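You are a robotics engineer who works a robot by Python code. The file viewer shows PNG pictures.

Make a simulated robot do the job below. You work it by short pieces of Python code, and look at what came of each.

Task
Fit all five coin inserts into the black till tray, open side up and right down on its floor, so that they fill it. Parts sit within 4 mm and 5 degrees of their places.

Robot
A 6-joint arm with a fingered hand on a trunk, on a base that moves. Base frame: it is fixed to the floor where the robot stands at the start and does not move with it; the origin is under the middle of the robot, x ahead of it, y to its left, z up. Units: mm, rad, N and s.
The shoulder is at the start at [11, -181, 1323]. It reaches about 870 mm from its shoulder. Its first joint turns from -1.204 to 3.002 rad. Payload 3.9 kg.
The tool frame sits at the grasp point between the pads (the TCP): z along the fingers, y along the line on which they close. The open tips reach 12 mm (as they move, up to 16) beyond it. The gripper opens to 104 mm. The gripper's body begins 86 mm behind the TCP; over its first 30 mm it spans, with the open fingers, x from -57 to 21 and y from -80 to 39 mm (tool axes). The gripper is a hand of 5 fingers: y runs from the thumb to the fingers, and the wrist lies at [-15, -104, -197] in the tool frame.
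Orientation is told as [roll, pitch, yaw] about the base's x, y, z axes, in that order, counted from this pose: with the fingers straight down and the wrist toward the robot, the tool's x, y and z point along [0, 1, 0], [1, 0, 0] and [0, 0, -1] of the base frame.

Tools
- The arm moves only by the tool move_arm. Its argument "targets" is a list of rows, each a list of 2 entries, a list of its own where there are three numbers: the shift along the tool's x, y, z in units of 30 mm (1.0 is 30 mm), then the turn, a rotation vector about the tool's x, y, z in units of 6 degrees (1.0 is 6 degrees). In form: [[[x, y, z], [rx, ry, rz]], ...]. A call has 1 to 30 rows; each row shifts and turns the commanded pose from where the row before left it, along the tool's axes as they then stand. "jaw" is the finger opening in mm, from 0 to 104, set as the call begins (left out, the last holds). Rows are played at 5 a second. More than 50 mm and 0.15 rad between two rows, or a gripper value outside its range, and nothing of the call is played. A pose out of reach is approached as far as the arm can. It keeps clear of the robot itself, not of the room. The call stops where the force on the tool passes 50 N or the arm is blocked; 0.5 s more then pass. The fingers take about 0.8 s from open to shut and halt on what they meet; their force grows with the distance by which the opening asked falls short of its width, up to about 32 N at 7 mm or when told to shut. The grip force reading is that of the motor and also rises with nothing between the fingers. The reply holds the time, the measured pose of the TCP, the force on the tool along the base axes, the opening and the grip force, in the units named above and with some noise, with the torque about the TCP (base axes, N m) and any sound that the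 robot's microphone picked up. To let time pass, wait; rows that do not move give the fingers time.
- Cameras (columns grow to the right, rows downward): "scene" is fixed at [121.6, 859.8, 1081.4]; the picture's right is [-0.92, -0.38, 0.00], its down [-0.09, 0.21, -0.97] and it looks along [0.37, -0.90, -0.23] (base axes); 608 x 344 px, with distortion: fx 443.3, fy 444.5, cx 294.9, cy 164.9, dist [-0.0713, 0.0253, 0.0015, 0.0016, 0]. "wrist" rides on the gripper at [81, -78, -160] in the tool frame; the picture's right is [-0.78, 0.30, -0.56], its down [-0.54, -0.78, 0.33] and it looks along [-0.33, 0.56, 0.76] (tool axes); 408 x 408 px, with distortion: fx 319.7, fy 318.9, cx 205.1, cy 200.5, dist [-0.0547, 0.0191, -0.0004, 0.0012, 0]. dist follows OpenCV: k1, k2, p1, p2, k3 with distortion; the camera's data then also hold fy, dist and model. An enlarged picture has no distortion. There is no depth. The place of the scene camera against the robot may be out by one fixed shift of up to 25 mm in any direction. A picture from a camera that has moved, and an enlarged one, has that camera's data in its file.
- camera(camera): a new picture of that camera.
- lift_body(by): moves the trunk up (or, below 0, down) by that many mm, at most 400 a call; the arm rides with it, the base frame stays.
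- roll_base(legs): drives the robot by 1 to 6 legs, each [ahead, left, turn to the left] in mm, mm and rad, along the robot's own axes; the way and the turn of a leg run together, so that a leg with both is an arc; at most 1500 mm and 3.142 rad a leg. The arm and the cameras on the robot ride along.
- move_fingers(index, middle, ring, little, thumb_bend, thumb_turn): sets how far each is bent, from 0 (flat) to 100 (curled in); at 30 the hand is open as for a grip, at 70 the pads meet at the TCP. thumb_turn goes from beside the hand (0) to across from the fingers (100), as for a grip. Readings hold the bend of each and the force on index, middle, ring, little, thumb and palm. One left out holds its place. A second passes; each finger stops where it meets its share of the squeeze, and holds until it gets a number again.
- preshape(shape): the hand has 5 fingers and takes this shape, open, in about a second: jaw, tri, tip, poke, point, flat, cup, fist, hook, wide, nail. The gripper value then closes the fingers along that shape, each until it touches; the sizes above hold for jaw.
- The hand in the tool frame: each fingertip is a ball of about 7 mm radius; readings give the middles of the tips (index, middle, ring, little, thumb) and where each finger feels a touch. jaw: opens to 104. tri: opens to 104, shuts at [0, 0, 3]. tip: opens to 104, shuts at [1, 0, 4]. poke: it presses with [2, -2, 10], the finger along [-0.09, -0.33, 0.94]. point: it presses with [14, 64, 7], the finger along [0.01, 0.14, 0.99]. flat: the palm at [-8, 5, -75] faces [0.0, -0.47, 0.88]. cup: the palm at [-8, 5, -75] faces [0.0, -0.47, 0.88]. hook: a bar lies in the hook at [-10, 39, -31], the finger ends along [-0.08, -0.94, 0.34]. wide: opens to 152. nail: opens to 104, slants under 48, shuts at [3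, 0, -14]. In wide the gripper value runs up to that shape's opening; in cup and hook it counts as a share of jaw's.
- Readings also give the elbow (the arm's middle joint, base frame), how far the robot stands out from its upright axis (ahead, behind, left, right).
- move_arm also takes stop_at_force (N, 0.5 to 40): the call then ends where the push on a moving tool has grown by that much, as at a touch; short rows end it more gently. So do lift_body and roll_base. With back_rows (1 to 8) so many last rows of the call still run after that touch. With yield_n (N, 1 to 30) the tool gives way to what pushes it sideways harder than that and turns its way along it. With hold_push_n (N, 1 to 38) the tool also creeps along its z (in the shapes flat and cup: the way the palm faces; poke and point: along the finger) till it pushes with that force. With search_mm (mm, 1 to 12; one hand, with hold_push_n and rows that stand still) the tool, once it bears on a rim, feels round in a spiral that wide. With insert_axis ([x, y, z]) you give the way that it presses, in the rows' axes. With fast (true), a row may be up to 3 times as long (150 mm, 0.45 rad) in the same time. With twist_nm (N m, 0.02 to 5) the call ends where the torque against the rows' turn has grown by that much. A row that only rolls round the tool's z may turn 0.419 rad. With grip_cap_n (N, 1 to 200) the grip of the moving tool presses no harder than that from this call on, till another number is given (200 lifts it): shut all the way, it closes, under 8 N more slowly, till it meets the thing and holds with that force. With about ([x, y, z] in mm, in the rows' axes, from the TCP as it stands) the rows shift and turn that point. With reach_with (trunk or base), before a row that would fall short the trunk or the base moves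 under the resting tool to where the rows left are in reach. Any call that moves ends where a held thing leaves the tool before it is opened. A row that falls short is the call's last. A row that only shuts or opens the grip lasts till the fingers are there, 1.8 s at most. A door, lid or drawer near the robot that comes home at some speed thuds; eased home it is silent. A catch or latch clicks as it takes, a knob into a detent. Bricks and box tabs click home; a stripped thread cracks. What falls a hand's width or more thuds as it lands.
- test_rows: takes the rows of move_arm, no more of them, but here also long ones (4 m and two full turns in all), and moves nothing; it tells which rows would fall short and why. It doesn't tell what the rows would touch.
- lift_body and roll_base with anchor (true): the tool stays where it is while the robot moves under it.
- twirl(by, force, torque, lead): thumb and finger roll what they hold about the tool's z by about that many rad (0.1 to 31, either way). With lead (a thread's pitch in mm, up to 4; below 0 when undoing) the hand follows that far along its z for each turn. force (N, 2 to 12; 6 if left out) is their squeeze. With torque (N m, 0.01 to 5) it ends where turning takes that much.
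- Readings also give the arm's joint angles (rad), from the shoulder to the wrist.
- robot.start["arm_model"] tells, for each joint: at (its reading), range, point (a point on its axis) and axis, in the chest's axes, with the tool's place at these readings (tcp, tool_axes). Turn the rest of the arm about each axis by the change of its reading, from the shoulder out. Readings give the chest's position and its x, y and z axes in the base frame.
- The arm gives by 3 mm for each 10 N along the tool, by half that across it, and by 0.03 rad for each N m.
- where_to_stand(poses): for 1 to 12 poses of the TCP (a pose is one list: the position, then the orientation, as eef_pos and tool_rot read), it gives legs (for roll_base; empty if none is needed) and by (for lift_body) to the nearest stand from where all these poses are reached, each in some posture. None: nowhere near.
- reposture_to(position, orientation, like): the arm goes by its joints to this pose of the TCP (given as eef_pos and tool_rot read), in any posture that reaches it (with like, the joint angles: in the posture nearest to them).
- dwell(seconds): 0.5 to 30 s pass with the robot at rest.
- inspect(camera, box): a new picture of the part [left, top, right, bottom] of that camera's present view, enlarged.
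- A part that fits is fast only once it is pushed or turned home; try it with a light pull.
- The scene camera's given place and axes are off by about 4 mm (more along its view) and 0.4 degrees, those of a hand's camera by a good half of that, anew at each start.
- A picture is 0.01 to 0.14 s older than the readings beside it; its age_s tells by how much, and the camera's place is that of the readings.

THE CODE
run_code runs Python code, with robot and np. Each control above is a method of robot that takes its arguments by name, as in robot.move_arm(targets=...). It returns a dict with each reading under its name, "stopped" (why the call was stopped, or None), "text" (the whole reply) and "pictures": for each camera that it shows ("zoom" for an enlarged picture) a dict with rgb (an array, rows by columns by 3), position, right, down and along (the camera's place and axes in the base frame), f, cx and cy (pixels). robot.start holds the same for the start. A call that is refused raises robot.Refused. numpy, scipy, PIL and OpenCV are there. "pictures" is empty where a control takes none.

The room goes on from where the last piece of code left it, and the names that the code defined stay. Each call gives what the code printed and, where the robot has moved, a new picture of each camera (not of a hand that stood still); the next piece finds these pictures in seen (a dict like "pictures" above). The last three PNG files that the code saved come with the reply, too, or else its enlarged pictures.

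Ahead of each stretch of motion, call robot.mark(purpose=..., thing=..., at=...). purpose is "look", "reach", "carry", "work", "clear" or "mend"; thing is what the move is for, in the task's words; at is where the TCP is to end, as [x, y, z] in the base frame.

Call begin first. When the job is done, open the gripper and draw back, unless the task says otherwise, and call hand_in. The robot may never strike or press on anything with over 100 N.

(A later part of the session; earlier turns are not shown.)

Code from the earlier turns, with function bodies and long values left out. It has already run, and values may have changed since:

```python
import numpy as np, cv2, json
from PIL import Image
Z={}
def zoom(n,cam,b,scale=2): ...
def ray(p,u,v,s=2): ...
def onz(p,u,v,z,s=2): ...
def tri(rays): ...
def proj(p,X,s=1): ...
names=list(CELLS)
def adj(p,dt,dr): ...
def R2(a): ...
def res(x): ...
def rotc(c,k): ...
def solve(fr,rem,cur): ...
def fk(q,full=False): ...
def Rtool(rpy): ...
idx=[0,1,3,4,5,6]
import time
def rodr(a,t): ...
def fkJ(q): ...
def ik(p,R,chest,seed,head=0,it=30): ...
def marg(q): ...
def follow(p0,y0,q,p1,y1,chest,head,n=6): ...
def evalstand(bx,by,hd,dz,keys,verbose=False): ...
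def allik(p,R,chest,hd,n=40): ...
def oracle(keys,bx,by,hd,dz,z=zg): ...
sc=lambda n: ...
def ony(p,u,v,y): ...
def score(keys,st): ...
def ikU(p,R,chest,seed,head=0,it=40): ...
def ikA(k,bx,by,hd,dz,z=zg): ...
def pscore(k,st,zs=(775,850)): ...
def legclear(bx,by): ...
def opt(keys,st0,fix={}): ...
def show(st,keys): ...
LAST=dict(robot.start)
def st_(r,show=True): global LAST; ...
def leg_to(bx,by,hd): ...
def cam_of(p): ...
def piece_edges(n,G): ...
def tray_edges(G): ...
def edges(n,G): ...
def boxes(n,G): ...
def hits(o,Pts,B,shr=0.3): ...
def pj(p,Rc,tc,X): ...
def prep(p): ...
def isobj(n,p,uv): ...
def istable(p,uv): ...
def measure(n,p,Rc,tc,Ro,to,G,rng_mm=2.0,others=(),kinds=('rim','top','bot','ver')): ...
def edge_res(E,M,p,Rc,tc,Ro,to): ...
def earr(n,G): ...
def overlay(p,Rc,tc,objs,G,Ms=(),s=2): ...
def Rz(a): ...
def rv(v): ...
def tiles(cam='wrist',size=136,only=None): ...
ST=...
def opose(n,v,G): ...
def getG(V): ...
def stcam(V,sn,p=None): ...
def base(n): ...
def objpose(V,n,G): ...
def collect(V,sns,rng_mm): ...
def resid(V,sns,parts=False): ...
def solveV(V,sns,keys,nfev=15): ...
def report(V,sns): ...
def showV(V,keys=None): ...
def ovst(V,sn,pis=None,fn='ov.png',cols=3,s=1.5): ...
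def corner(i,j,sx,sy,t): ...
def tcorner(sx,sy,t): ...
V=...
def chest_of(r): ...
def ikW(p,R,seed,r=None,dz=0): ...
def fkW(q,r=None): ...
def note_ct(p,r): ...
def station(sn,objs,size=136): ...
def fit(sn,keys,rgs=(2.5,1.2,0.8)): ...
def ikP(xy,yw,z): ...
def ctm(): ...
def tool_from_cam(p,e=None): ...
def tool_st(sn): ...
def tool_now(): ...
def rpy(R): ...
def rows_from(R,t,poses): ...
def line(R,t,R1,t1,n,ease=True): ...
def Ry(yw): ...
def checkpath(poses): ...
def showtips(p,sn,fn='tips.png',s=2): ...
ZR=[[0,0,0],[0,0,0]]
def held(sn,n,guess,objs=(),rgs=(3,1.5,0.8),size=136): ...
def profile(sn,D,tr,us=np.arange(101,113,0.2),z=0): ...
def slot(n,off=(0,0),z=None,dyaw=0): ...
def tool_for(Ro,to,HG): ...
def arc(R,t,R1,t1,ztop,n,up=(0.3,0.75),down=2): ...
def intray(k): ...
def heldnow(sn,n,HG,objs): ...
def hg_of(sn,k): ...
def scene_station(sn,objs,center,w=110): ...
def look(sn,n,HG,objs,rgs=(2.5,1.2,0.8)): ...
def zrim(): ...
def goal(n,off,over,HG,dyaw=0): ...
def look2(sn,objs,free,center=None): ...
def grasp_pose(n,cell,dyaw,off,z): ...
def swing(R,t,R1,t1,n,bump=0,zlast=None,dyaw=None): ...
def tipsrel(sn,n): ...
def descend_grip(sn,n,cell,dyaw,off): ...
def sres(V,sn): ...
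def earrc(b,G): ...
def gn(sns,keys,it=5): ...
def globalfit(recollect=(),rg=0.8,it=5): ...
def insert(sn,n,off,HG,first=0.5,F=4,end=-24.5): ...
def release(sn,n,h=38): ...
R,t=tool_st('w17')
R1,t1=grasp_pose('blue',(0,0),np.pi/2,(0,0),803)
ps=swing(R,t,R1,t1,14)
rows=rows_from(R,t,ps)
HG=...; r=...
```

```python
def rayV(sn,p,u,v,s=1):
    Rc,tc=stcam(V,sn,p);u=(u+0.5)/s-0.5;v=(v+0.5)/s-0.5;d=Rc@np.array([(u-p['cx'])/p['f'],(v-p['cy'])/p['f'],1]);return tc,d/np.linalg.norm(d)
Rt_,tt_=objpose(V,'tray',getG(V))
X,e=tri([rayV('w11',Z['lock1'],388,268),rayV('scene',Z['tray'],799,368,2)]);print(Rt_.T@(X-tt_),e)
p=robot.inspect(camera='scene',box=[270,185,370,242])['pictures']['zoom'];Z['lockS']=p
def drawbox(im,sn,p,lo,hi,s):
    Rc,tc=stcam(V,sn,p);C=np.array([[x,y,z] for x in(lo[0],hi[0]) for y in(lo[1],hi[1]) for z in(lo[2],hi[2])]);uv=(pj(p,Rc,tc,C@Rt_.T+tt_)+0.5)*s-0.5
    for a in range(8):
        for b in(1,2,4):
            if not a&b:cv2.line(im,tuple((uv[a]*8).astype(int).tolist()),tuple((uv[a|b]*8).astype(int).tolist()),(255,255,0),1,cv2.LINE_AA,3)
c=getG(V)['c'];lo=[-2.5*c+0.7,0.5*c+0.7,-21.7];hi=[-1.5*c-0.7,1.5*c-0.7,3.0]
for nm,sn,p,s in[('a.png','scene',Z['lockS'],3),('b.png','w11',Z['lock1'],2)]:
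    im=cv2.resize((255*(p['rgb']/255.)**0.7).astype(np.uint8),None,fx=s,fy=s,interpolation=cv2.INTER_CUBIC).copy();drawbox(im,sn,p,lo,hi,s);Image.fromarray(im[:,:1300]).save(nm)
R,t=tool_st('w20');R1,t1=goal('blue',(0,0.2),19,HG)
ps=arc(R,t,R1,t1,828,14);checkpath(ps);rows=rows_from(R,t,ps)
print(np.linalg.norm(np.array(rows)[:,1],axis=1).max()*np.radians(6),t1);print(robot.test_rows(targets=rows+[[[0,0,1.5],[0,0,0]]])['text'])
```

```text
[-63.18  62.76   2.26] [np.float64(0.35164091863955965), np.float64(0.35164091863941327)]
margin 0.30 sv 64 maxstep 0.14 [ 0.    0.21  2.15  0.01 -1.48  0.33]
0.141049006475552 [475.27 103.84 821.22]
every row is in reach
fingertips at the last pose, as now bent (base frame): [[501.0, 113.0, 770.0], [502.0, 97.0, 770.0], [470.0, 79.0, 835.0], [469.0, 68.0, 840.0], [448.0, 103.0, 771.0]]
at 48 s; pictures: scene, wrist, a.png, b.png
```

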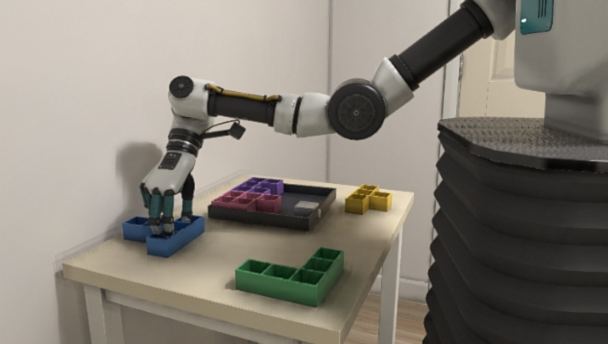

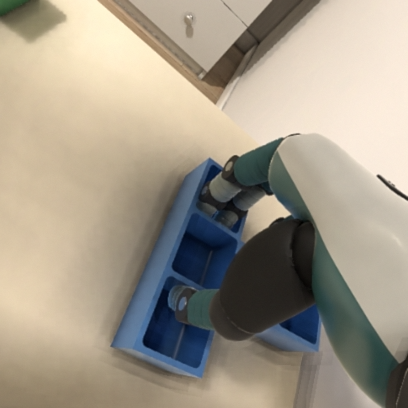

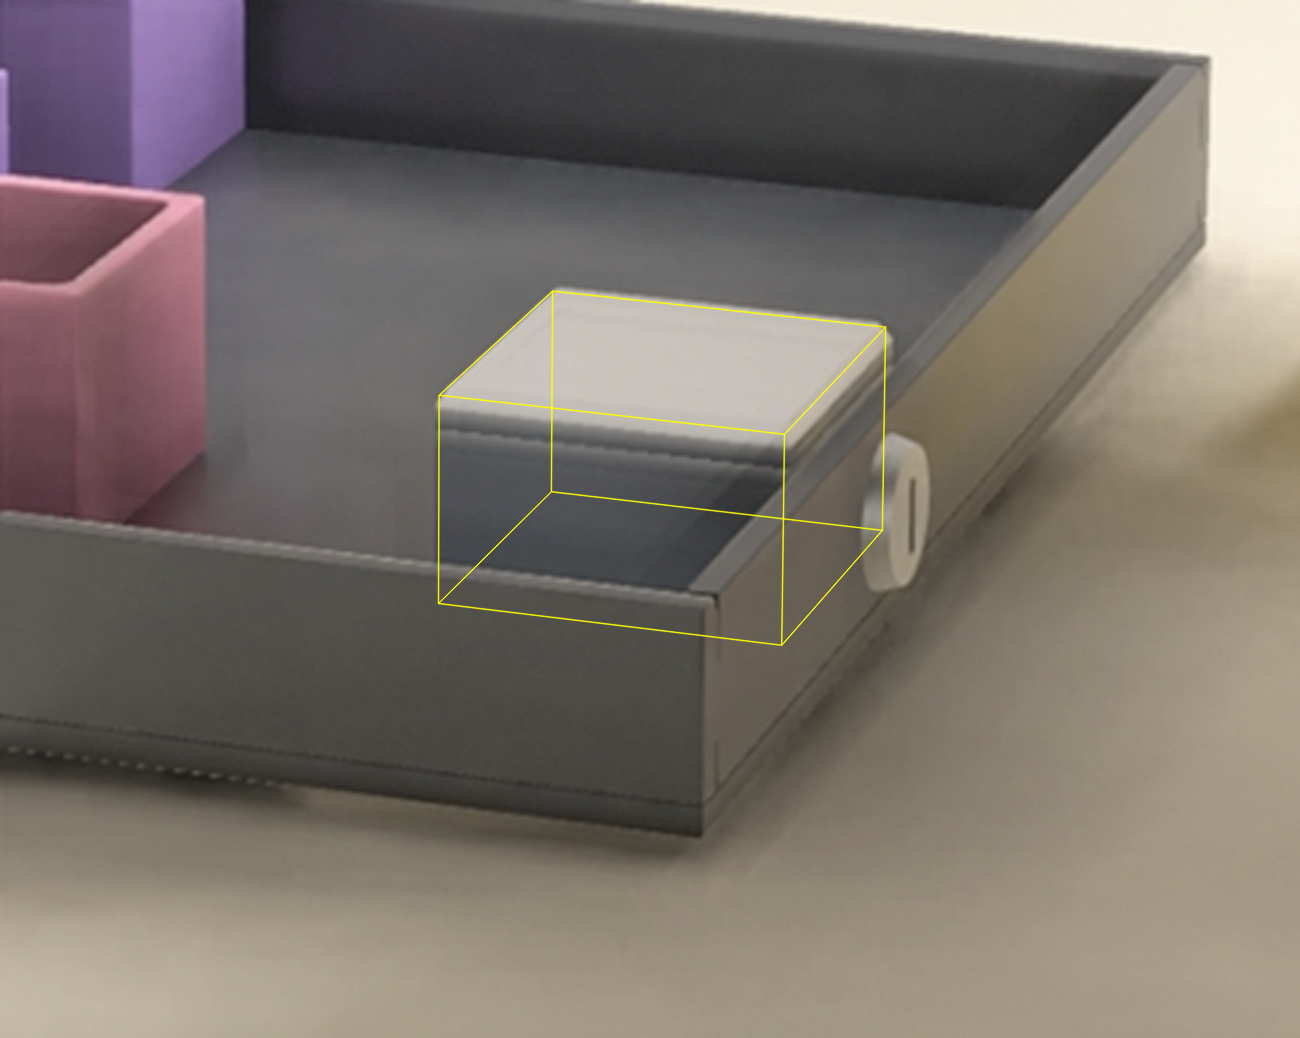

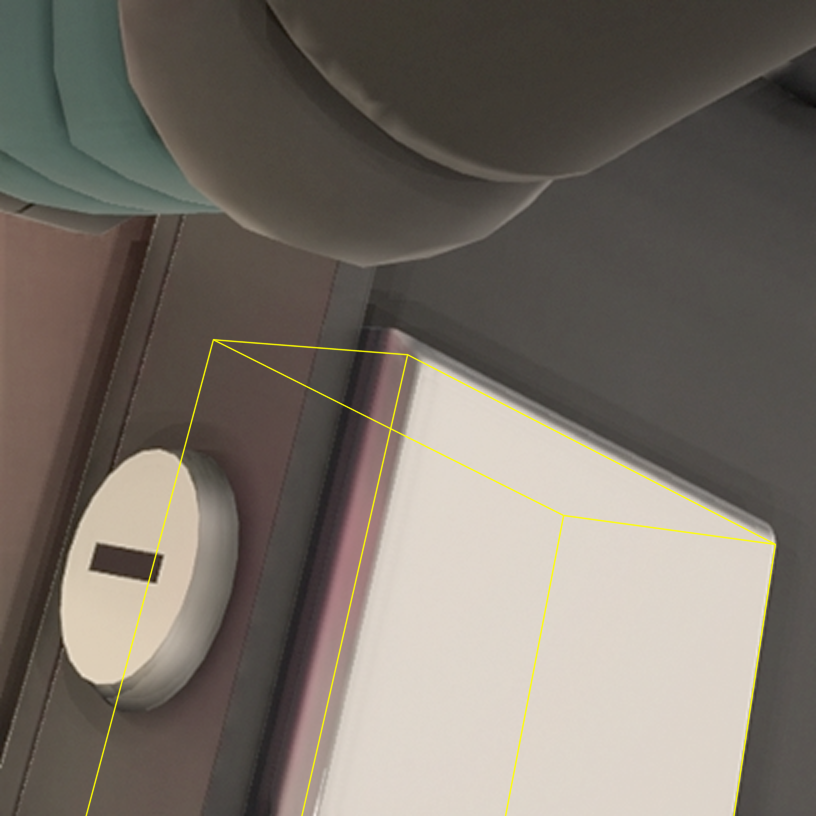

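```python
robot.mark(purpose='carry',thing='blue coin insert',at=[float(t1[0]),float(t1[1]),781.])
r=st_(robot.move_arm(targets=rows));print(r['fingertips'],r.get('touch'))
HG=look('w21','blue',HG,['tray','pink@in','purple@in'],rgs=(3.5,1.5,0.8));ovst(V,'w21',s=1);ovst(V,'sw21',cols=1,s=2,fn='ov2.png')
```

```text
{'stopped': None, 't': 52.3, 'eef_pos': [475.6, 105.2, 820.0], 'tool_rot': [0.002, -0.004, 0.052], 'contact_force': [1.3, 1.0, -0.3], 'wrist_torque': [0.02, 0.06, -0.02], 'width': 36.3, 'finger_force': 19.7, 'finger forces': [10.6, 9.0, 0.0, 0.0, 19.6, 0.0], 'joint angles': [0.002, 0.173, 0.0, 2.149, -0.017, -1.468, 0.316], 'robot x, y, heading': [-13.1, 252.3, 0.301]}
[[8.8, 25.3, 3.7], [-8.1, 25.4, 4.5], [-25.0, -4.8, -65.6], [-37.0, -6.0, -70.5], [-0.3, -29.0, 2.1]] [[8.5, 20.6, 4.6], [-7.9, 20.8, 3.8], None, None, [-0.1, -24.5, 3.6]]
blue@w21 bottom off [-0.62  2.16] over rim 18.1 tilt/yaw [ 2.25 -0.34 -0.15]
{('w21', 'tray'): (38, 0.04), ('w21', 'pink@in'): (58, 0.06), ('w21', 'blue@w21'): (97, 0.2), ('w21', 'purple@in'): (9, 0.09), ('sw21', 'blue@w21'): (132, 0.22), ('sw21', 'tray'): (57, 0.08), ('sw21', 'pink@in'): (81, 0.1), ('sw21', 'purple@in'): (68, 0.16)}
e:w21 [ 0.55  0.46 -0.44  0.   -0.06  0.05]
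blue@w21 bottom off [-0.06  1.76] over rim 17.2 tilt/yaw [ 1.8  -0.65 -0.2 ]
in hand [ 0.01 -1.8  -6.36] [-0.26  1.55 -0.23]
at 52 s; pictures: scene, wrist, ov.png, ov2.png
```

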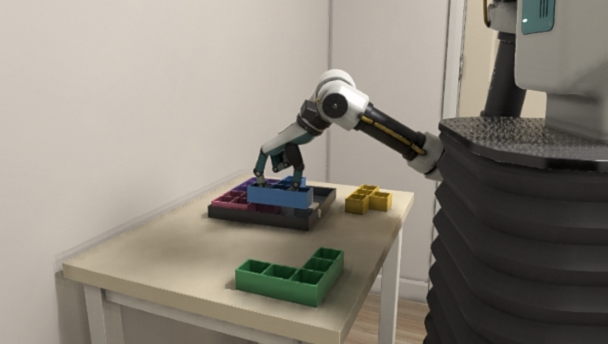

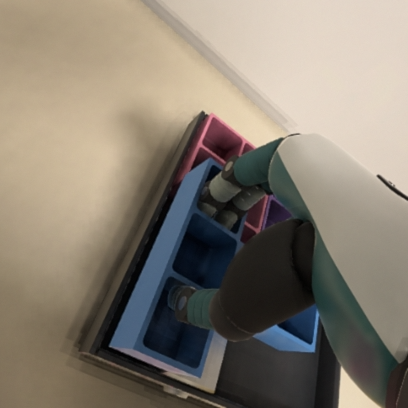

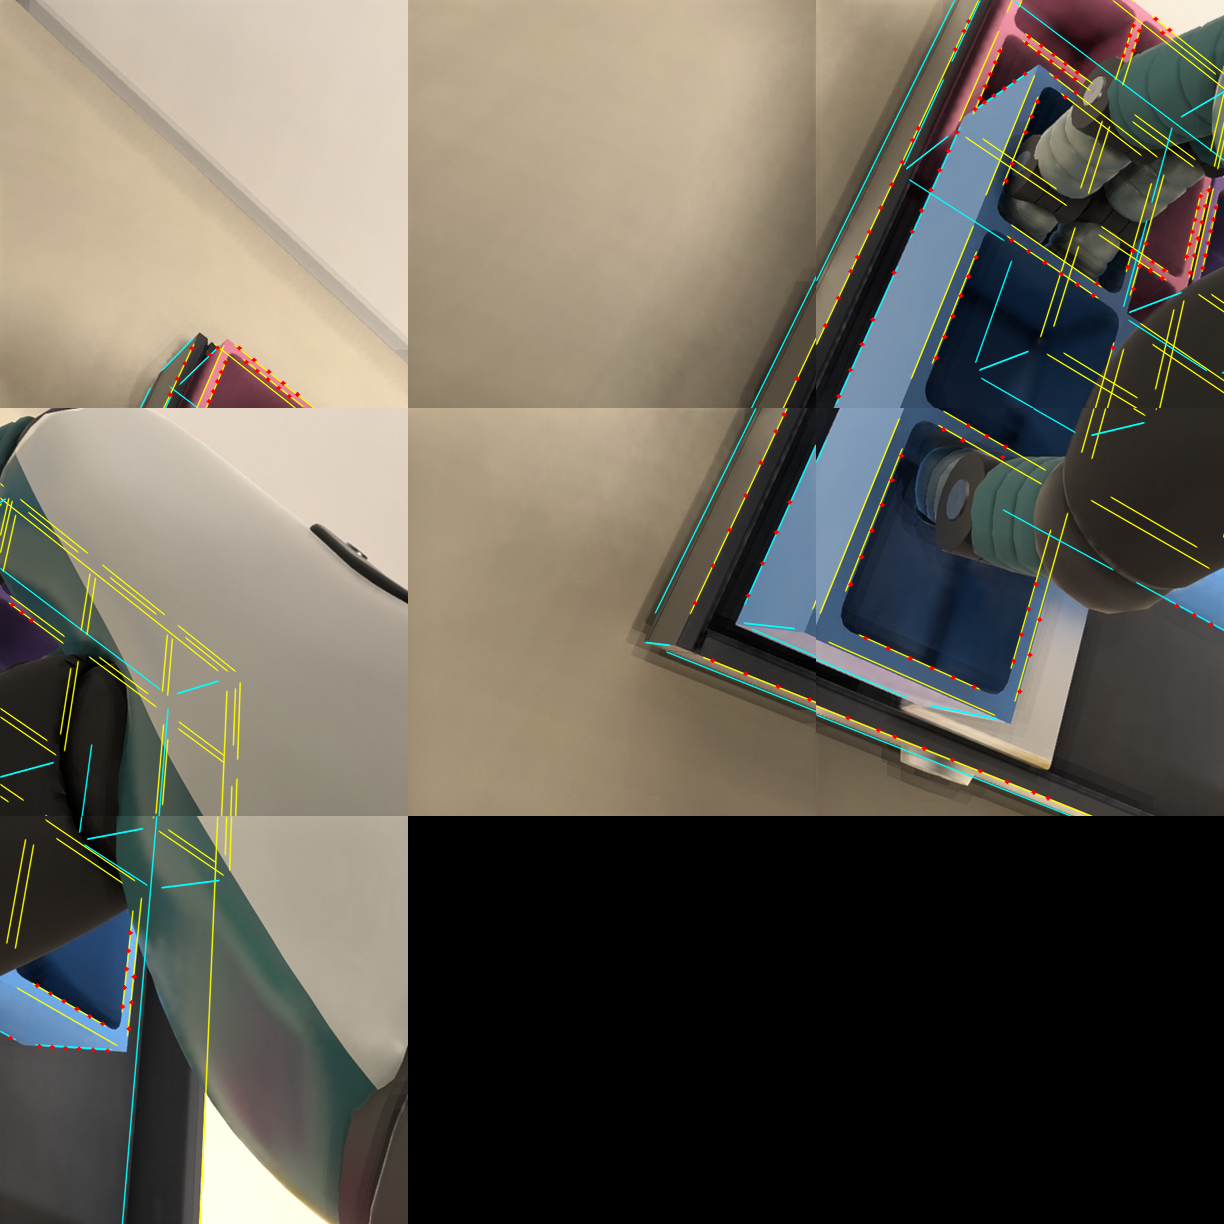

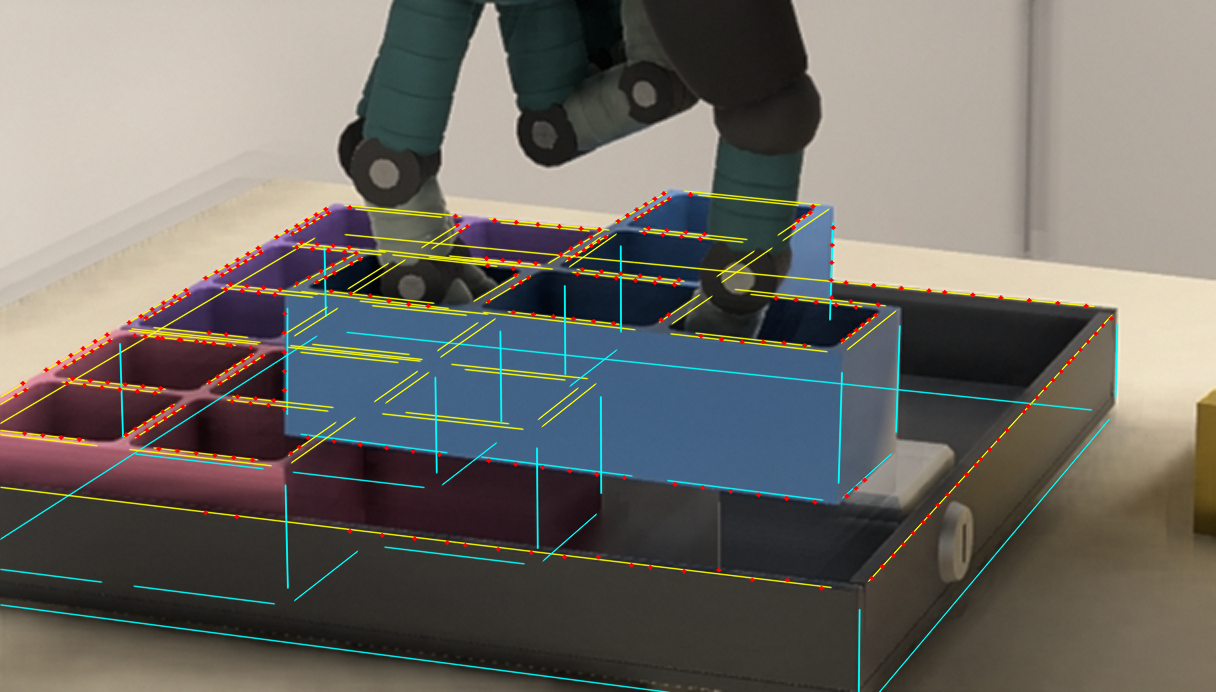

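```python
lib7=r'''
def Gp(V,b):
    G=getG(V)
    if 'd:'+b in V:
        for k,d in zip(('c','g','ao','ai','h'),V['d:'+b]):G[k]=G[k]+d
    return G
def objpose(V,n,G=None):
    v=V['o:'+n];G=Gp(V,base(n))
    if len(v)==6: return rv([v[4],v[5],0])@Rz(v[2]),np.array([v[0],v[1],v[3]])
    z=G['zt']+(G['H'] if base(n)=='tray' else G['h'])
    if n.endswith('@in'): z+=V['fl'][0]
    return Rz(v[2]),np.array([v[0],v[1],z])
def collect(V,sns,rng_mm):
    G=getG(V)
    for sn in sns:
        s=ST[sn];s['M']=[];V.setdefault('e:'+sn,np.zeros(6))
        oth=[(base(n),*objpose(V,n,G)) for n in s['objs']]
        for pi,p in enumerate(s['pics']):
            Rc,tc=stcam(V,sn,p)
            for n in s['objs']:
                M=measure(base(n),p,Rc,tc,*objpose(V,n,G),Gp(V,base(n)),rng_mm,oth)
                if len(M): s['M'].append((pi,n,M))
def solveV(V_,sns,keys,nfev=8): return gn(sns,keys,nfev)
def report(V,sns):
    d={}
    for sn in sns:
        s=ST[sn];Rc,tc=stcam(V,sn)
        for pi,n,M in s.get('M',[]):d.setdefault((sn,n),[]).extend(edge_res(earrc(base(n),Gp(V,base(n))),M,s['pics'][pi],Rc,tc,*objpose(V,n)))
    print({k:(len(v),round(float(np.median(np.abs(v))),2)) for k,v in d.items()})
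'''
open('lib7.py','w').write(lib7);exec(lib7)
src=open('lib6.py').read().replace("EA[b]=earrc(b,G)","EA[b]=earrc(b,Gp(V,b))").replace("+['o:'+n for n in s['objs']] if k in off]","+['o:'+n for n in s['objs']]+sorted({'d:'+base(n) for n in s['objs']}) if k in off]").replace("sg=SE if k[:2]=='e:' else","sg=SE if k[:2]=='e:' else np.array([0.02,.3,.3,.3,.5]) if k[:2]=='d:' else").replace("keys=['G','cs','cw','fl']+","keys=['G','cs','cw','fl']+['d:'+n for n in names]+").replace("showV(V,['G','cs','cw','fl']+","showV(V,['G','cs','cw','fl']+['d:'+n for n in names]+")
open('lib6.py','w').write(src);exec(src)
src=open('lib4.py').read().replace("pb=Rt.T@(to+Ro@[0,0,-G['h']]-tt)","pb=Rt.T@(to+Ro@[0,0,-Gp(V,n)['h']]-tt)");open('lib4.py','w').write(src);exec(src)
def goal(n,off,over,HG,dyaw=0): return tool_for(*slot(n,off,zrim()+Gp(V,n)['h']+over,dyaw),HG)
for n in names:V['d:'+n]=np.zeros(5)
t=time.time();sd=globalfit(it=6);print(time.time()-t)
report(V,['scene','w1','w18','sw18','w21','sw21']);intray('blue@w21');intray('pink@in');intray('purple@in')
```

```text
G [ 41.88   0.64  17.5   19.47  31.71 750.09 110.18  27.78]
cs [  2.91  17.88 -11.78  -0.2    0.08  -0.23]
cw [-0.37  3.28 -0.27 -0.17 -0.12  0.04]
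fl [6.06]
o:green [318.57 355.73  -0.42]
o:blue [604.37 268.81   3.85]
o:pink [345.9  110.59   3.87]
o:yellow [347.76 -72.66  -3.82]
o:purple [ 553.7  -137.59    3.96]
o:tray [520.06  22.85   3.29]
o:purple@in [606.77 -14.32 -86.71]
o:pink@in [560.01  66.77 -86.48]
d:green [-0.    0.14 -0.    0.04 -0.19]
d:blue [ 0.01 -0.15 -0.06 -0.07  0.14]
d:pink [-0.    0.01  0.06  0.05 -0.13]
d:yellow [ 0.   -0.13 -0.09 -0.1   0.21]
d:purple [-0.    0.13  0.09  0.07 -0.03]
11.840042352676392
{('scene', 'green'): (228, 0.05), ('scene', 'pink'): (383, 0.08), ('scene', 'blue'): (204, 0.04), ('scene', 'tray'): (180, 0.05), ('scene', 'purple'): (276, 0.15), ('scene', 'yellow'): (157, 0.04), ('w1', 'blue'): (159, 0.04), ('w1', 'tray'): (55, 0.04), ('w1', 'purple'): (70, 0.03), ('w18', 'blue'): (115, 0.04), ('sw18', 'blue'): (172, 0.06), ('w21', 'tray'): (38, 0.03), ('w21', 'pink@in'): (58, 0.04), ('w21', 'blue@w21'): (97, 0.08), ('w21', 'purple@in'): (9, 0.03), ('sw21', 'blue@w21'): (132, 0.12), ('sw21', 'tray'): (57, 0.1), ('sw21', 'pink@in'): (81, 0.07), ('sw21', 'purple@in'): (68, 0.16)}
blue@w21 bottom off [0.13 1.53] over rim 16.7 tilt/yaw [ 1.85 -0.69 -0.15]
pink@in bottom off [ 0.53 -0.32] over rim -21.7 tilt/yaw [0.   0.   0.23]
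purple@in bottom off [ 0.68 -0.2 ] over rim -21.7 tilt/yaw [0. 0. 0.]
at 52 s; pictures: none, as the robot has not moved
```

```python
collect(V,['w21','sw21'],0.7);gn(['w21','sw21'],['o:blue@w21','e:w21'],6);intray('blue@w21');report(V,['w21','sw21'])
HG=hg_of('w21','blue@w21');R,t=tool_st('w21')
R1,t1=goal('blue',(0.3,0.3),12.5,HG);print(t1-t)
r=st_(robot.move_arm(targets=rows_from(R,t,line(R,t,R1,t1,2)),stop_at_force=4))
HG=look('w22','blue',HG,['tray','pink@in','purple@in'])
Image.fromarray(ST['sw22']['pics'][0]['rgb']).save('s.png')
```

```text
blue@w21 bottom off [0.14 1.52] over rim 16.7 tilt/yaw [ 1.85 -0.7  -0.14]
{('w21', 'tray'): (39, 0.02), ('w21', 'pink@in'): (58, 0.04), ('w21', 'blue@w21'): (95, 0.07), ('w21', 'purple@in'): (9, 0.04), ('sw21', 'blue@w21'): (128, 0.12), ('sw21', 'tray'): (57, 0.1), ('sw21', 'pink@in'): (81, 0.07), ('sw21', 'purple@in'): (68, 0.16)}
[ 0.49 -0.37 -4.22]
{'stopped': None, 't': 53.1, 'eef_pos': [474.6, 103.7, 816.9], 'tool_rot': [-0.032, 0.006, 0.049], 'contact_force': [-0.1, 0.3, -0.4], 'wrist_torque': [0.06, -0.02, 0.0], 'width': 36.3, 'finger_force': 20.2, 'finger forces': [10.5, 9.2, 0.0, 0.0, 19.5, 0.0], 'joint angles': [0.014, 0.143, 0.0, 2.128, -0.063, -1.477, 0.279], 'robot x, y, heading': [-13.1, 252.3, 0.301]}
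blue@w22 bottom off [-0.49 -0.05] over rim 13.3 tilt/yaw [-0.04 -0.08 -0.07]
{('w22', 'tray'): (45, 0.07), ('w22', 'pink@in'): (66, 0.05), ('w22', 'blue@w22'): (97, 0.07), ('w22', 'purple@in'): (5, 0.03), ('sw22', 'blue@w22'): (137, 0.12), ('sw22', 'tray'): (58, 0.07), ('sw22', 'pink@in'): (79, 0.07), ('sw22', 'purple@in'): (81, 0.15)}
e:w22 [-0.14  0.27 -0.35 -0.    0.02 -0.02]
blue@w22 bottom off [-0.1  -0.26] over rim 12.7 tilt/yaw [-0.09 -0.12 -0.15]
in hand [-0.27 -1.63 -6.29] [-0.32  1.68 -0.26]
at 53 s; pictures: scene, wrist, s.png
```

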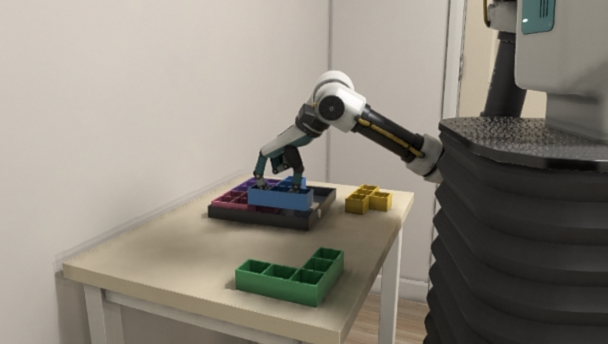

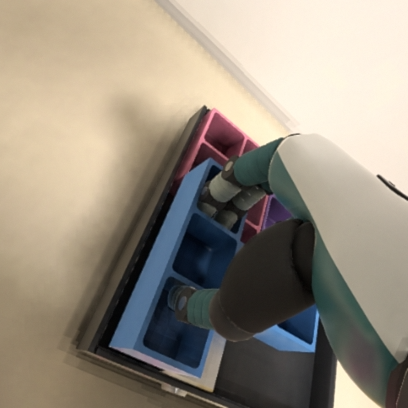

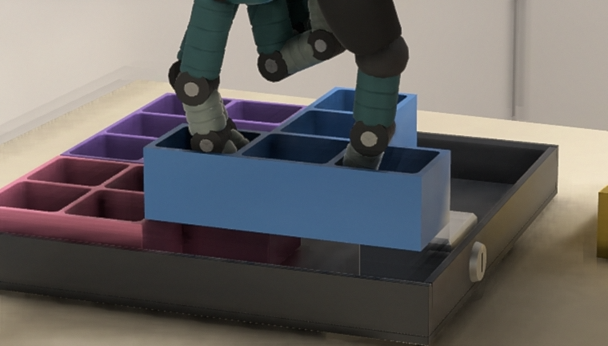

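```python
R,t=tool_st('w22')
ps=[goal('blue',(0.3,0.3),9,HG),goal('blue',(0.3,0.4),5,HG)]
r=st_(robot.move_arm(targets=rows_from(R,t,ps),stop_at_force=4))
HG=look('w23','blue',HG,['tray','pink@in','purple@in'])
Image.fromarray(ST['sw23']['pics'][0]['rgb']).save('s.png')
```

```text
{'stopped': None, 't': 53.8, 'eef_pos': [476.6, 104.6, 808.2], 'tool_rot': [-0.032, 0.006, 0.049], 'contact_force': [-0.2, -0.2, -1.6], 'wrist_torque': [0.04, -0.02, -0.04], 'width': 36.3, 'finger_force': 19.6, 'finger forces': [10.5, 9.2, 0.0, 0.0, 19.6, 0.0], 'joint angles': [0.005, 0.14, 0.0, 2.105, -0.066, -1.447, 0.281], 'robot x, y, heading': [-13.1, 252.3, 0.301]}
blue@w23 bottom off [ 0.3 -0.1] over rim 4.7 tilt/yaw [ 0.07 -0.01 -0.09]
{('w23', 'tray'): (40, 0.05), ('w23', 'pink@in'): (61, 0.07), ('w23', 'blue@w23'): (99, 0.06), ('w23', 'purple@in'): (3, 0.06), ('sw23', 'blue@w23'): (139, 0.1), ('sw23', 'tray'): (59, 0.06), ('sw23', 'pink@in'): (79, 0.08), ('sw23', 'purple@in'): (101, 0.1)}
e:w23 [ 0.37 -0.05 -0.18 -0.04 -0.09  0.03]
blue@w23 bottom off [ 0.68 -0.32] over rim 4.2 tilt/yaw [-0.05 -0.06 -0.14]
in hand [-0.27 -1.75 -6.32] [-0.34  1.76 -0.27]
at 54 s; pictures: scene, wrist, s.png
```

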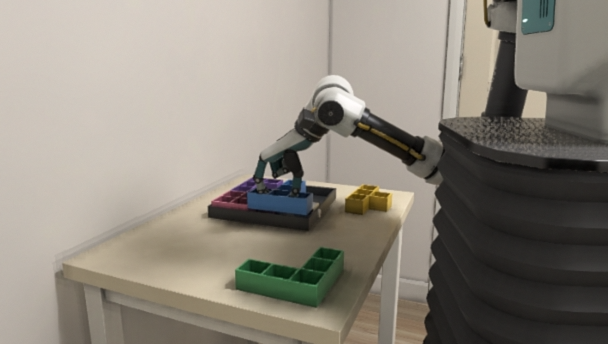

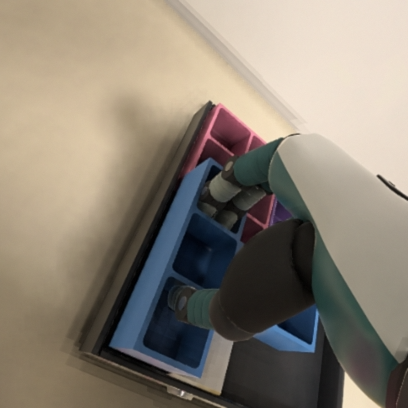

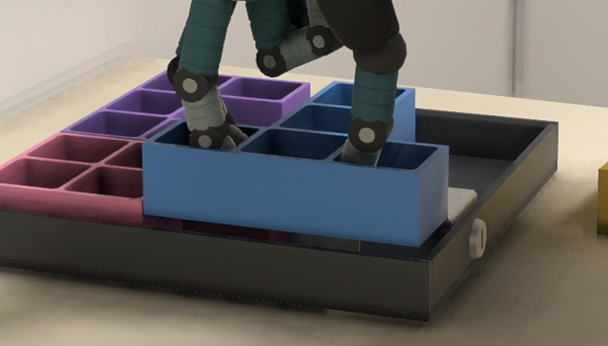

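```python
r=insert('w23','blue',(0.4,0.4),HG,first=2.0)
HG=look('w24','blue',HG,['tray','pink@in','purple@in'])
Image.fromarray(ST['sw24']['pics'][0]['rgb']).save('s.png')
```

```text
{'stopped': None, 't': 55.5, 'eef_pos': [475.0, 104.6, 781.3], 'tool_rot': [-0.03, 0.01, 0.056], 'contact_force': [-0.8, 0.3, 2.6], 'wrist_torque': [0.04, 0.01, 0.01], 'width': 36.6, 'finger_force': 19.8, 'finger forces': [10.8, 9.3, 0.0, 0.1, 20.4, 0.0], 'joint angles': [-0.023, 0.131, 0.0, 2.044, -0.073, -1.358, 0.283], 'robot x, y, heading': [-13.1, 252.3, 0.301]}
blue@w24 bottom off [-0.41 -0.15] over rim -21.6 tilt/yaw [-0.06 -0.09  0.18]
{('w24', 'tray'): (36, 0.01), ('w24', 'pink@in'): (62, 0.08), ('w24', 'blue@w24'): (71, 0.02), ('sw24', 'blue@w24'): (112, 0.07), ('sw24', 'tray'): (58, 0.06), ('sw24', 'pink@in'): (117, 0.08), ('sw24', 'purple@in'): (90, 0.1)}
e:w24 [ 0.27  0.02  0.33 -0.01 -0.07  0.  ]
blue@w24 bottom off [-0.18 -0.29] over rim -21.9 tilt/yaw [-0.11 -0.01  0.12]
in hand [-0.37 -1.9  -6.59] [-0.38  1.69 -0.23]
at 56 s; pictures: scene, wrist, s.png
```

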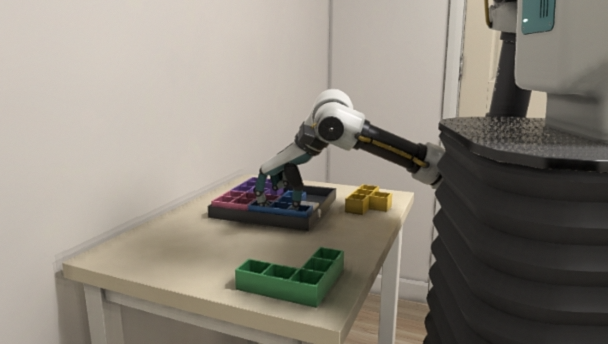

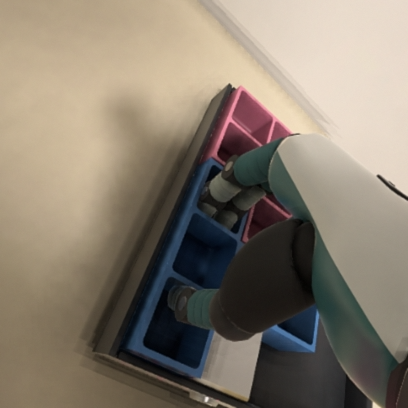

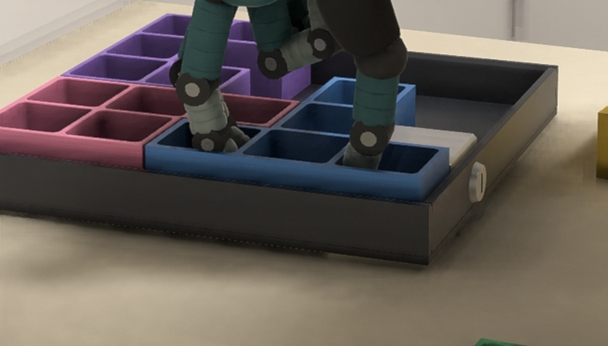

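```python
release('w24','blue',h=40)
look2('w25',['blue@in','pink@in','purple@in','tray'],['blue@in','pink@in','purple@in'],[520,20,780])
def virt(bx,by,hd):
    x,y,h=LAST['robot x, y, heading'];Q=Rz(hd-h);r=dict(LAST)
    r['chest position']=list(Q@(np.array(LAST['chest position'])-[x,y,0])+[bx,by,0]);r['chest axes']=(Q@np.array(LAST['chest axes']).T).T;return r
def ikS(xy,yw,z,st):
    a=np.radians(yw)-st[2]
    return ikW([*xy,z],Rtool([0,0,np.radians(yw)]),[0.3,0.3,0,1.5,0.5*a,-1.2-0.3*abs(a),-0.9*a],virt(*st))
gp=slot('green',z=0);P4=dict(gr_place=(gp[1][:2]+gp[0][:2,0]*41.9,93.3),ye_pick=(V['o:yellow'][:2],86.2),ye_place=(slot('yellow',z=0)[1][:2],3.3));print(P4)
res_=[]
for bx in(-90,-60,-30):
  for by in(160,200,240,280):
    for hd in(0,0.08,0.16,0.24):
        m=9
        for k,(xy,yw) in P4.items():
            for z in(775,830):
                q,e,sv=ikS(xy,yw,z,(bx,by,hd));m=min(m,-1 if e>1 else min(marg(q),q[1]+0.15,1.35-q[1],sv/130))
        res_.append((round(m,2),bx,by,hd,round(legclear(bx,by))))
print(sorted(res_,reverse=True)[:10])
Image.fromarray(ST['sw25']['pics'][0]['rgb']).save('s.png')
```

```text
{'stopped': None, 't': 58.0, 'eef_pos': [475.3, 103.6, 819.1], 'tool_rot': [-0.03, 0.009, 0.054], 'contact_force': [1.4, -0.5, 0.2], 'wrist_torque': [-0.02, -0.01, -0.01], 'width': 59.1, 'finger_force': 0.2, 'finger forces': [0.0, 0.1, 0.1, 0.0, 0.1, 0.1], 'joint angles': [0.023, 0.152, 0.0, 2.129, -0.052, -1.492, 0.278], 'robot x, y, heading': [-13.1, 252.3, 0.301]}
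[[7.2, 36.1, 4.2], [-7.4, 36.7, 3.4], [-25.1, -7.2, -54.6], [-35.7, -8.9, -62.4], [0.1, -36.7, 3.1]]
{('w25', 'pink@in'): (76, 0.08), ('w25', 'tray'): (47, 0.05), ('w25', 'blue@in'): (90, 0.03), ('w25', 'purple@in'): (11, 0.02), ('sw25', 'blue@in'): (138, 0.1), ('sw25', 'pink@in'): (144, 0.1), ('sw25', 'purple@in'): (84, 0.27), ('sw25', 'tray'): (69, 0.08)}
o:purple@in [606.7  -14.42 -86.74]
o:pink@in [559.97  66.75 -86.54]
o:blue@in [473.16 103.85 -86.55]
e:w25 [ 0.22  0.74 -0.06  0.07 -0.02  0.06]
blue@in bottom off [-0.3  -0.19] over rim -21.7 tilt/yaw [0.   0.   0.16]
pink@in bottom off [ 0.49 -0.33] over rim -21.7 tilt/yaw [0.   0.   0.17]
purple@in bottom off [ 0.6 -0.3] over rim -21.7 tilt/yaw [ 0.    0.   -0.03]
{'gr_place': (array([438.84, -23.75]), 93.3), 'ye_pick': (array([347.76, -72.66]), 86.2), 'ye_place': (array([522.46, -18.96]), 3.3)}
[(np.float64(0.22), -90, 160, 0.24, 129), (np.float64(0.18), -30, 160, 0.16, 77), (np.float64(0.18), -60, 200, 0.16, 84), (np.float64(0.15), -90, 280, 0.16, 88), (np.float64(0.15), -90, 240, 0.16, 98), (np.float64(0.14), -30, 240, 0.08, 41), (np.float64(0.14), -60, 160, 0.16, 103), (np.float64(0.14), -90, 200, 0.16, 112), (np.float64(0.13), -90, 160, 0.16, 129), (np.float64(0.12), -30, 280, 0.08, 29)]
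at 58 s; pictures: scene, wrist, s.png
```

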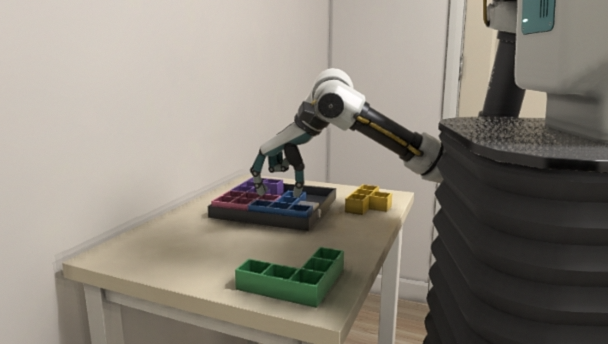

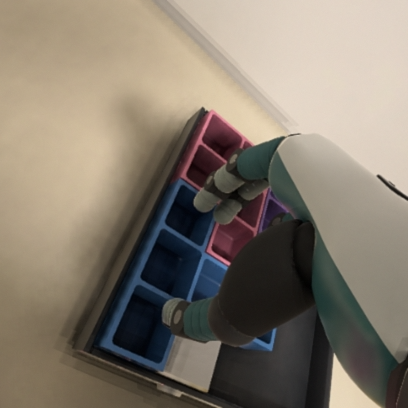

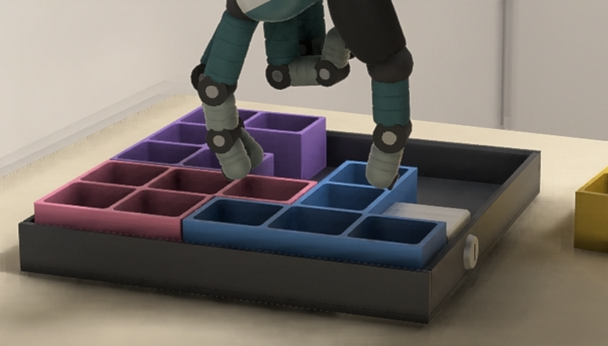

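```python
def sc4(st,verbose=False):
    m=9
    for k,(xy,yw) in P4.items():
        for z in(775,826):
            q,e,sv=ikS(xy,yw,z,st);m=min(m,-1 if e>1 else min(marg(q),q[1]+0.15,1.35-q[1],sv/130))
            if verbose:print('  ',k,z,q[idx],'e%.0f m%.2f sv%.0f'%(e,marg(q),sv))
    return m
res_=sorted([(round(sc4((bx,by,hd)),2),bx,by,hd) for bx in(-170,-140,-110,-80) for by in(150,190,230) for hd in(0.2,0.25,0.3,0.35)],reverse=True);print(res_[:6])
sc4(res_[0][1:],True)
R,t=tool_st('w25');Rg,tg=grasp_pose('green',(1,0),0,(0,0),t[2])
x,y,h=LAST['robot x, y, heading'];dh=rpy(Rg)[2]-rpy(R)[2]
b3=tg[:2]-R2(dh)@(t[:2]-[x,y]);S3=(b3[0],b3[1],h+dh);print(S3,legclear(*b3),leg_to(*S3))
for z in(775,826):
    q,e,sv=ikS(tg[:2],0,z,S3);print(q[idx],e,sv)
```

```text
[(np.float64(0.26), -170, 150, 0.35), (np.float64(0.25), -170, 190, 0.35), (np.float64(0.24), -80, 150, 0.25), (np.float64(0.24), -140, 190, 0.3), (np.float64(0.23), -140, 150, 0.3), (np.float64(0.23), -170, 150, 0.3)]
   gr_place 775 [ 0.64  0.53  1.09  1.09 -1.67 -1.43] e0 m0.34 sv58
   gr_place 826 [ 0.64  0.58  1.24  1.15 -1.75 -1.3 ] e0 m0.26 sv65
   ye_pick 775 [ 0.12  0.86  1.62  1.45 -1.39 -1.13] e0 m0.62 sv66
   ye_pick 826 [ 0.11  0.99  1.73  1.56 -1.37 -1.03] e0 m0.64 sv55
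   ye_place 775 [ 0.52  0.33  1.26  0.16 -1.11  0.22] e0 m0.73 sv101
   ye_place 826 [ 0.55  0.35  1.38  0.18 -1.26  0.23] e0 m0.75 sv104
(np.float64(-118.286264160646), np.float64(534.6988876221192), np.float64(0.2383786392203135)) 132.41841007810115 [-26.148343878397025, 300.2652633270445, -0.0626213607796865]
[-0.04  0.19  2.04 -0.   -1.32  0.32] 0.004604691567250718 80.51092753540138
[ 0.01  0.22  2.16  0.03 -1.49  0.33] 0.06793237815691182 66.85812868477963
at 58 s; pictures: none, as the robot has not moved
```

```python
robot.mark(purpose='reach',thing='green coin insert',at=[float(tg[0]),float(tg[1]),775.])
r=st_(robot.roll_base(legs=[leg_to(*S3)]));print(r['fingertips'])
look2('w26',['green'],['green'],[360,330,780]);ovst(V,'w26',s=1);tipsrel('w26','green')
```

```text
{'stopped': None, 't': 60.6, 'eef_pos': [359.9, 356.3, 818.7], 'tool_rot': [-0.031, 0.009, -0.012], 'contact_force': [0.1, 0.2, 0.4], 'wrist_torque': [-0.01, 0.03, 0.03], 'width': 59.1, 'finger_force': 0.2, 'finger forces': [0.0, 0.0, 0.0, 0.1, 0.0, 0.0], 'joint angles': [0.023, 0.15, 0.0, 2.129, -0.052, -1.491, 0.278], 'robot x, y, heading': [-119.5, 537.0, 0.232]}
[[7.2, 36.1, 4.2], [-7.4, 36.7, 3.4], [-25.1, -7.2, -54.6], [-35.7, -8.9, -62.4], [0.1, -36.7, 3.1]]
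{('w26', 'green'): (122, 0.05), ('sw26', 'green'): (191, 0.05)}
o:green [318.69 355.74  -0.44]
e:w26 [-0.34  0.27 -0.18  0.07  0.08 -0.  ]
tool [359.87 355.34 819.43] [-1.7   0.5  -0.71]
[[77.27  6.81 33.1 ]
 [77.81 -7.76 34.33]
 [ 4.46  0.1  35.04]]
at 61 s; pictures: scene, wrist, ov.png
```

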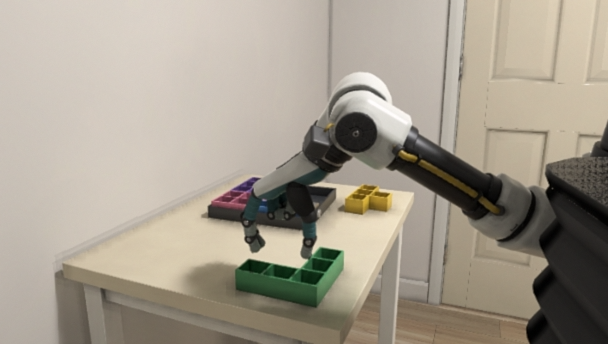

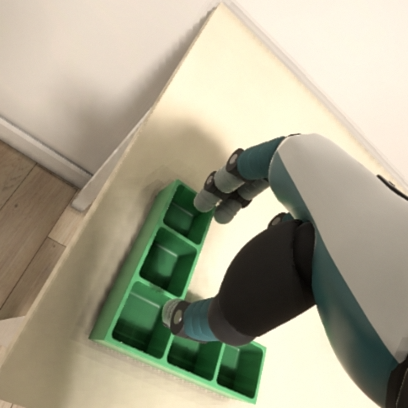

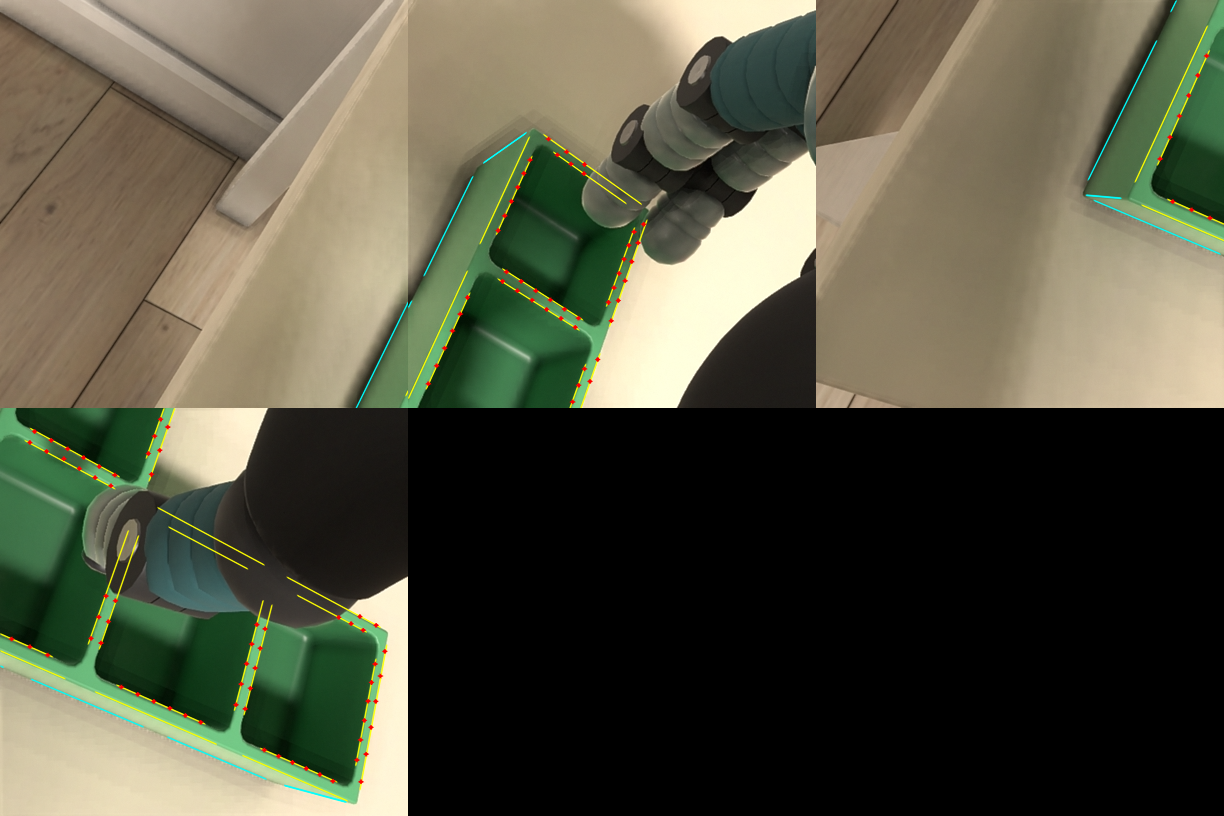

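```python
R,t=tool_st('w26');Rg,tg=grasp_pose('green',(1,0),0,(0,-0.3),775.)
ps=[(Rg,np.r_[tg[:2],z]) for z in(808,797,786,775.)];checkpath(ps)
r=st_(robot.move_arm(targets=rows_from(R,t,ps),stop_at_force=6))
look2('w27',['green'],['green'],[360,330,780]);tipsrel('w27','green')
if r['stopped'] is None and abs(r['eef_pos'][2]-775)<3:
    r=st_(robot.move_arm(targets=[ZR],jaw=0,grip_cap_n=20));print(r['fingertips'],r.get('touch'))
    HG=held('w28','green',objpose(V,'green',getG(V)))
Image.fromarray(ST['sw27']['pics'][0]['rgb']).save('s.png')
```

```text
margin 0.40 sv 73 maxstep 0.06 [-0.04  0.18  2.03 -0.01 -1.32  0.32]
{'stopped': None, 't': 62.9, 'eef_pos': [360.3, 355.0, 775.4], 'tool_rot': [-0.004, 0.0, -0.004], 'contact_force': [0.9, 0.8, -0.3], 'wrist_torque': [-0.03, -0.01, 0.02], 'width': 59.1, 'finger_force': 0.0, 'finger forces': [0.0, 0.0, 0.0, 0.0, 0.0, 0.0], 'joint angles': [-0.038, 0.157, 0.0, 2.033, -0.031, -1.319, 0.302], 'robot x, y, heading': [-119.5, 536.9, 0.232]}
{('w27', 'green'): (110, 0.05), ('sw27', 'green'): (147, 0.06)}
o:green [318.69 355.72  -0.42]
e:w27 [ 0.08  0.65  0.05  0.09 -0.02 -0.02]
tool [360.56 355.11 774.53] [-0.14 -0.02 -0.16]
[[ 77.94   7.06 -11.28]
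 [ 78.61  -7.53 -10.44]
 [  5.17  -0.37 -10.19]]
{'stopped': None, 't': 64.4, 'eef_pos': [360.4, 355.0, 775.3], 'tool_rot': [-0.004, 0.0, -0.004], 'contact_force': [-0.3, 0.0, 0.0], 'wrist_torque': [-0.01, -0.01, 0.0], 'width': 36.5, 'finger_force': 20.0, 'finger forces': [9.9, 9.4, 0.0, 0.0, 19.3, 0.0], 'joint angles': [-0.038, 0.157, 0.0, 2.033, -0.031, -1.318, 0.302], 'robot x, y, heading': [-119.5, 536.9, 0.232]}
[[9.3, 25.6, 3.8], [-7.7, 25.8, 3.9], [-25.9, -7.6, -60.1], [-35.8, -8.5, -65.8], [0.0, -27.6, 2.9]] [[8.9, 22.1, 3.4], [-7.2, 21.8, 4.7], None, None, [-0.1, -23.1, 3.5]]
{('w28', 'green@w28'): (102, 0.03)}
o:green@w28 [317.39 354.36   0.28 781.43  -0.15  -0.06]
tool [360.53 354.35 774.52] [-0.2  -0.03 -0.15] in hand [ -0.13 -43.14  -6.94] [-0.03  0.05 -0.43]
at 64 s; pictures: scene, wrist, s.png
```

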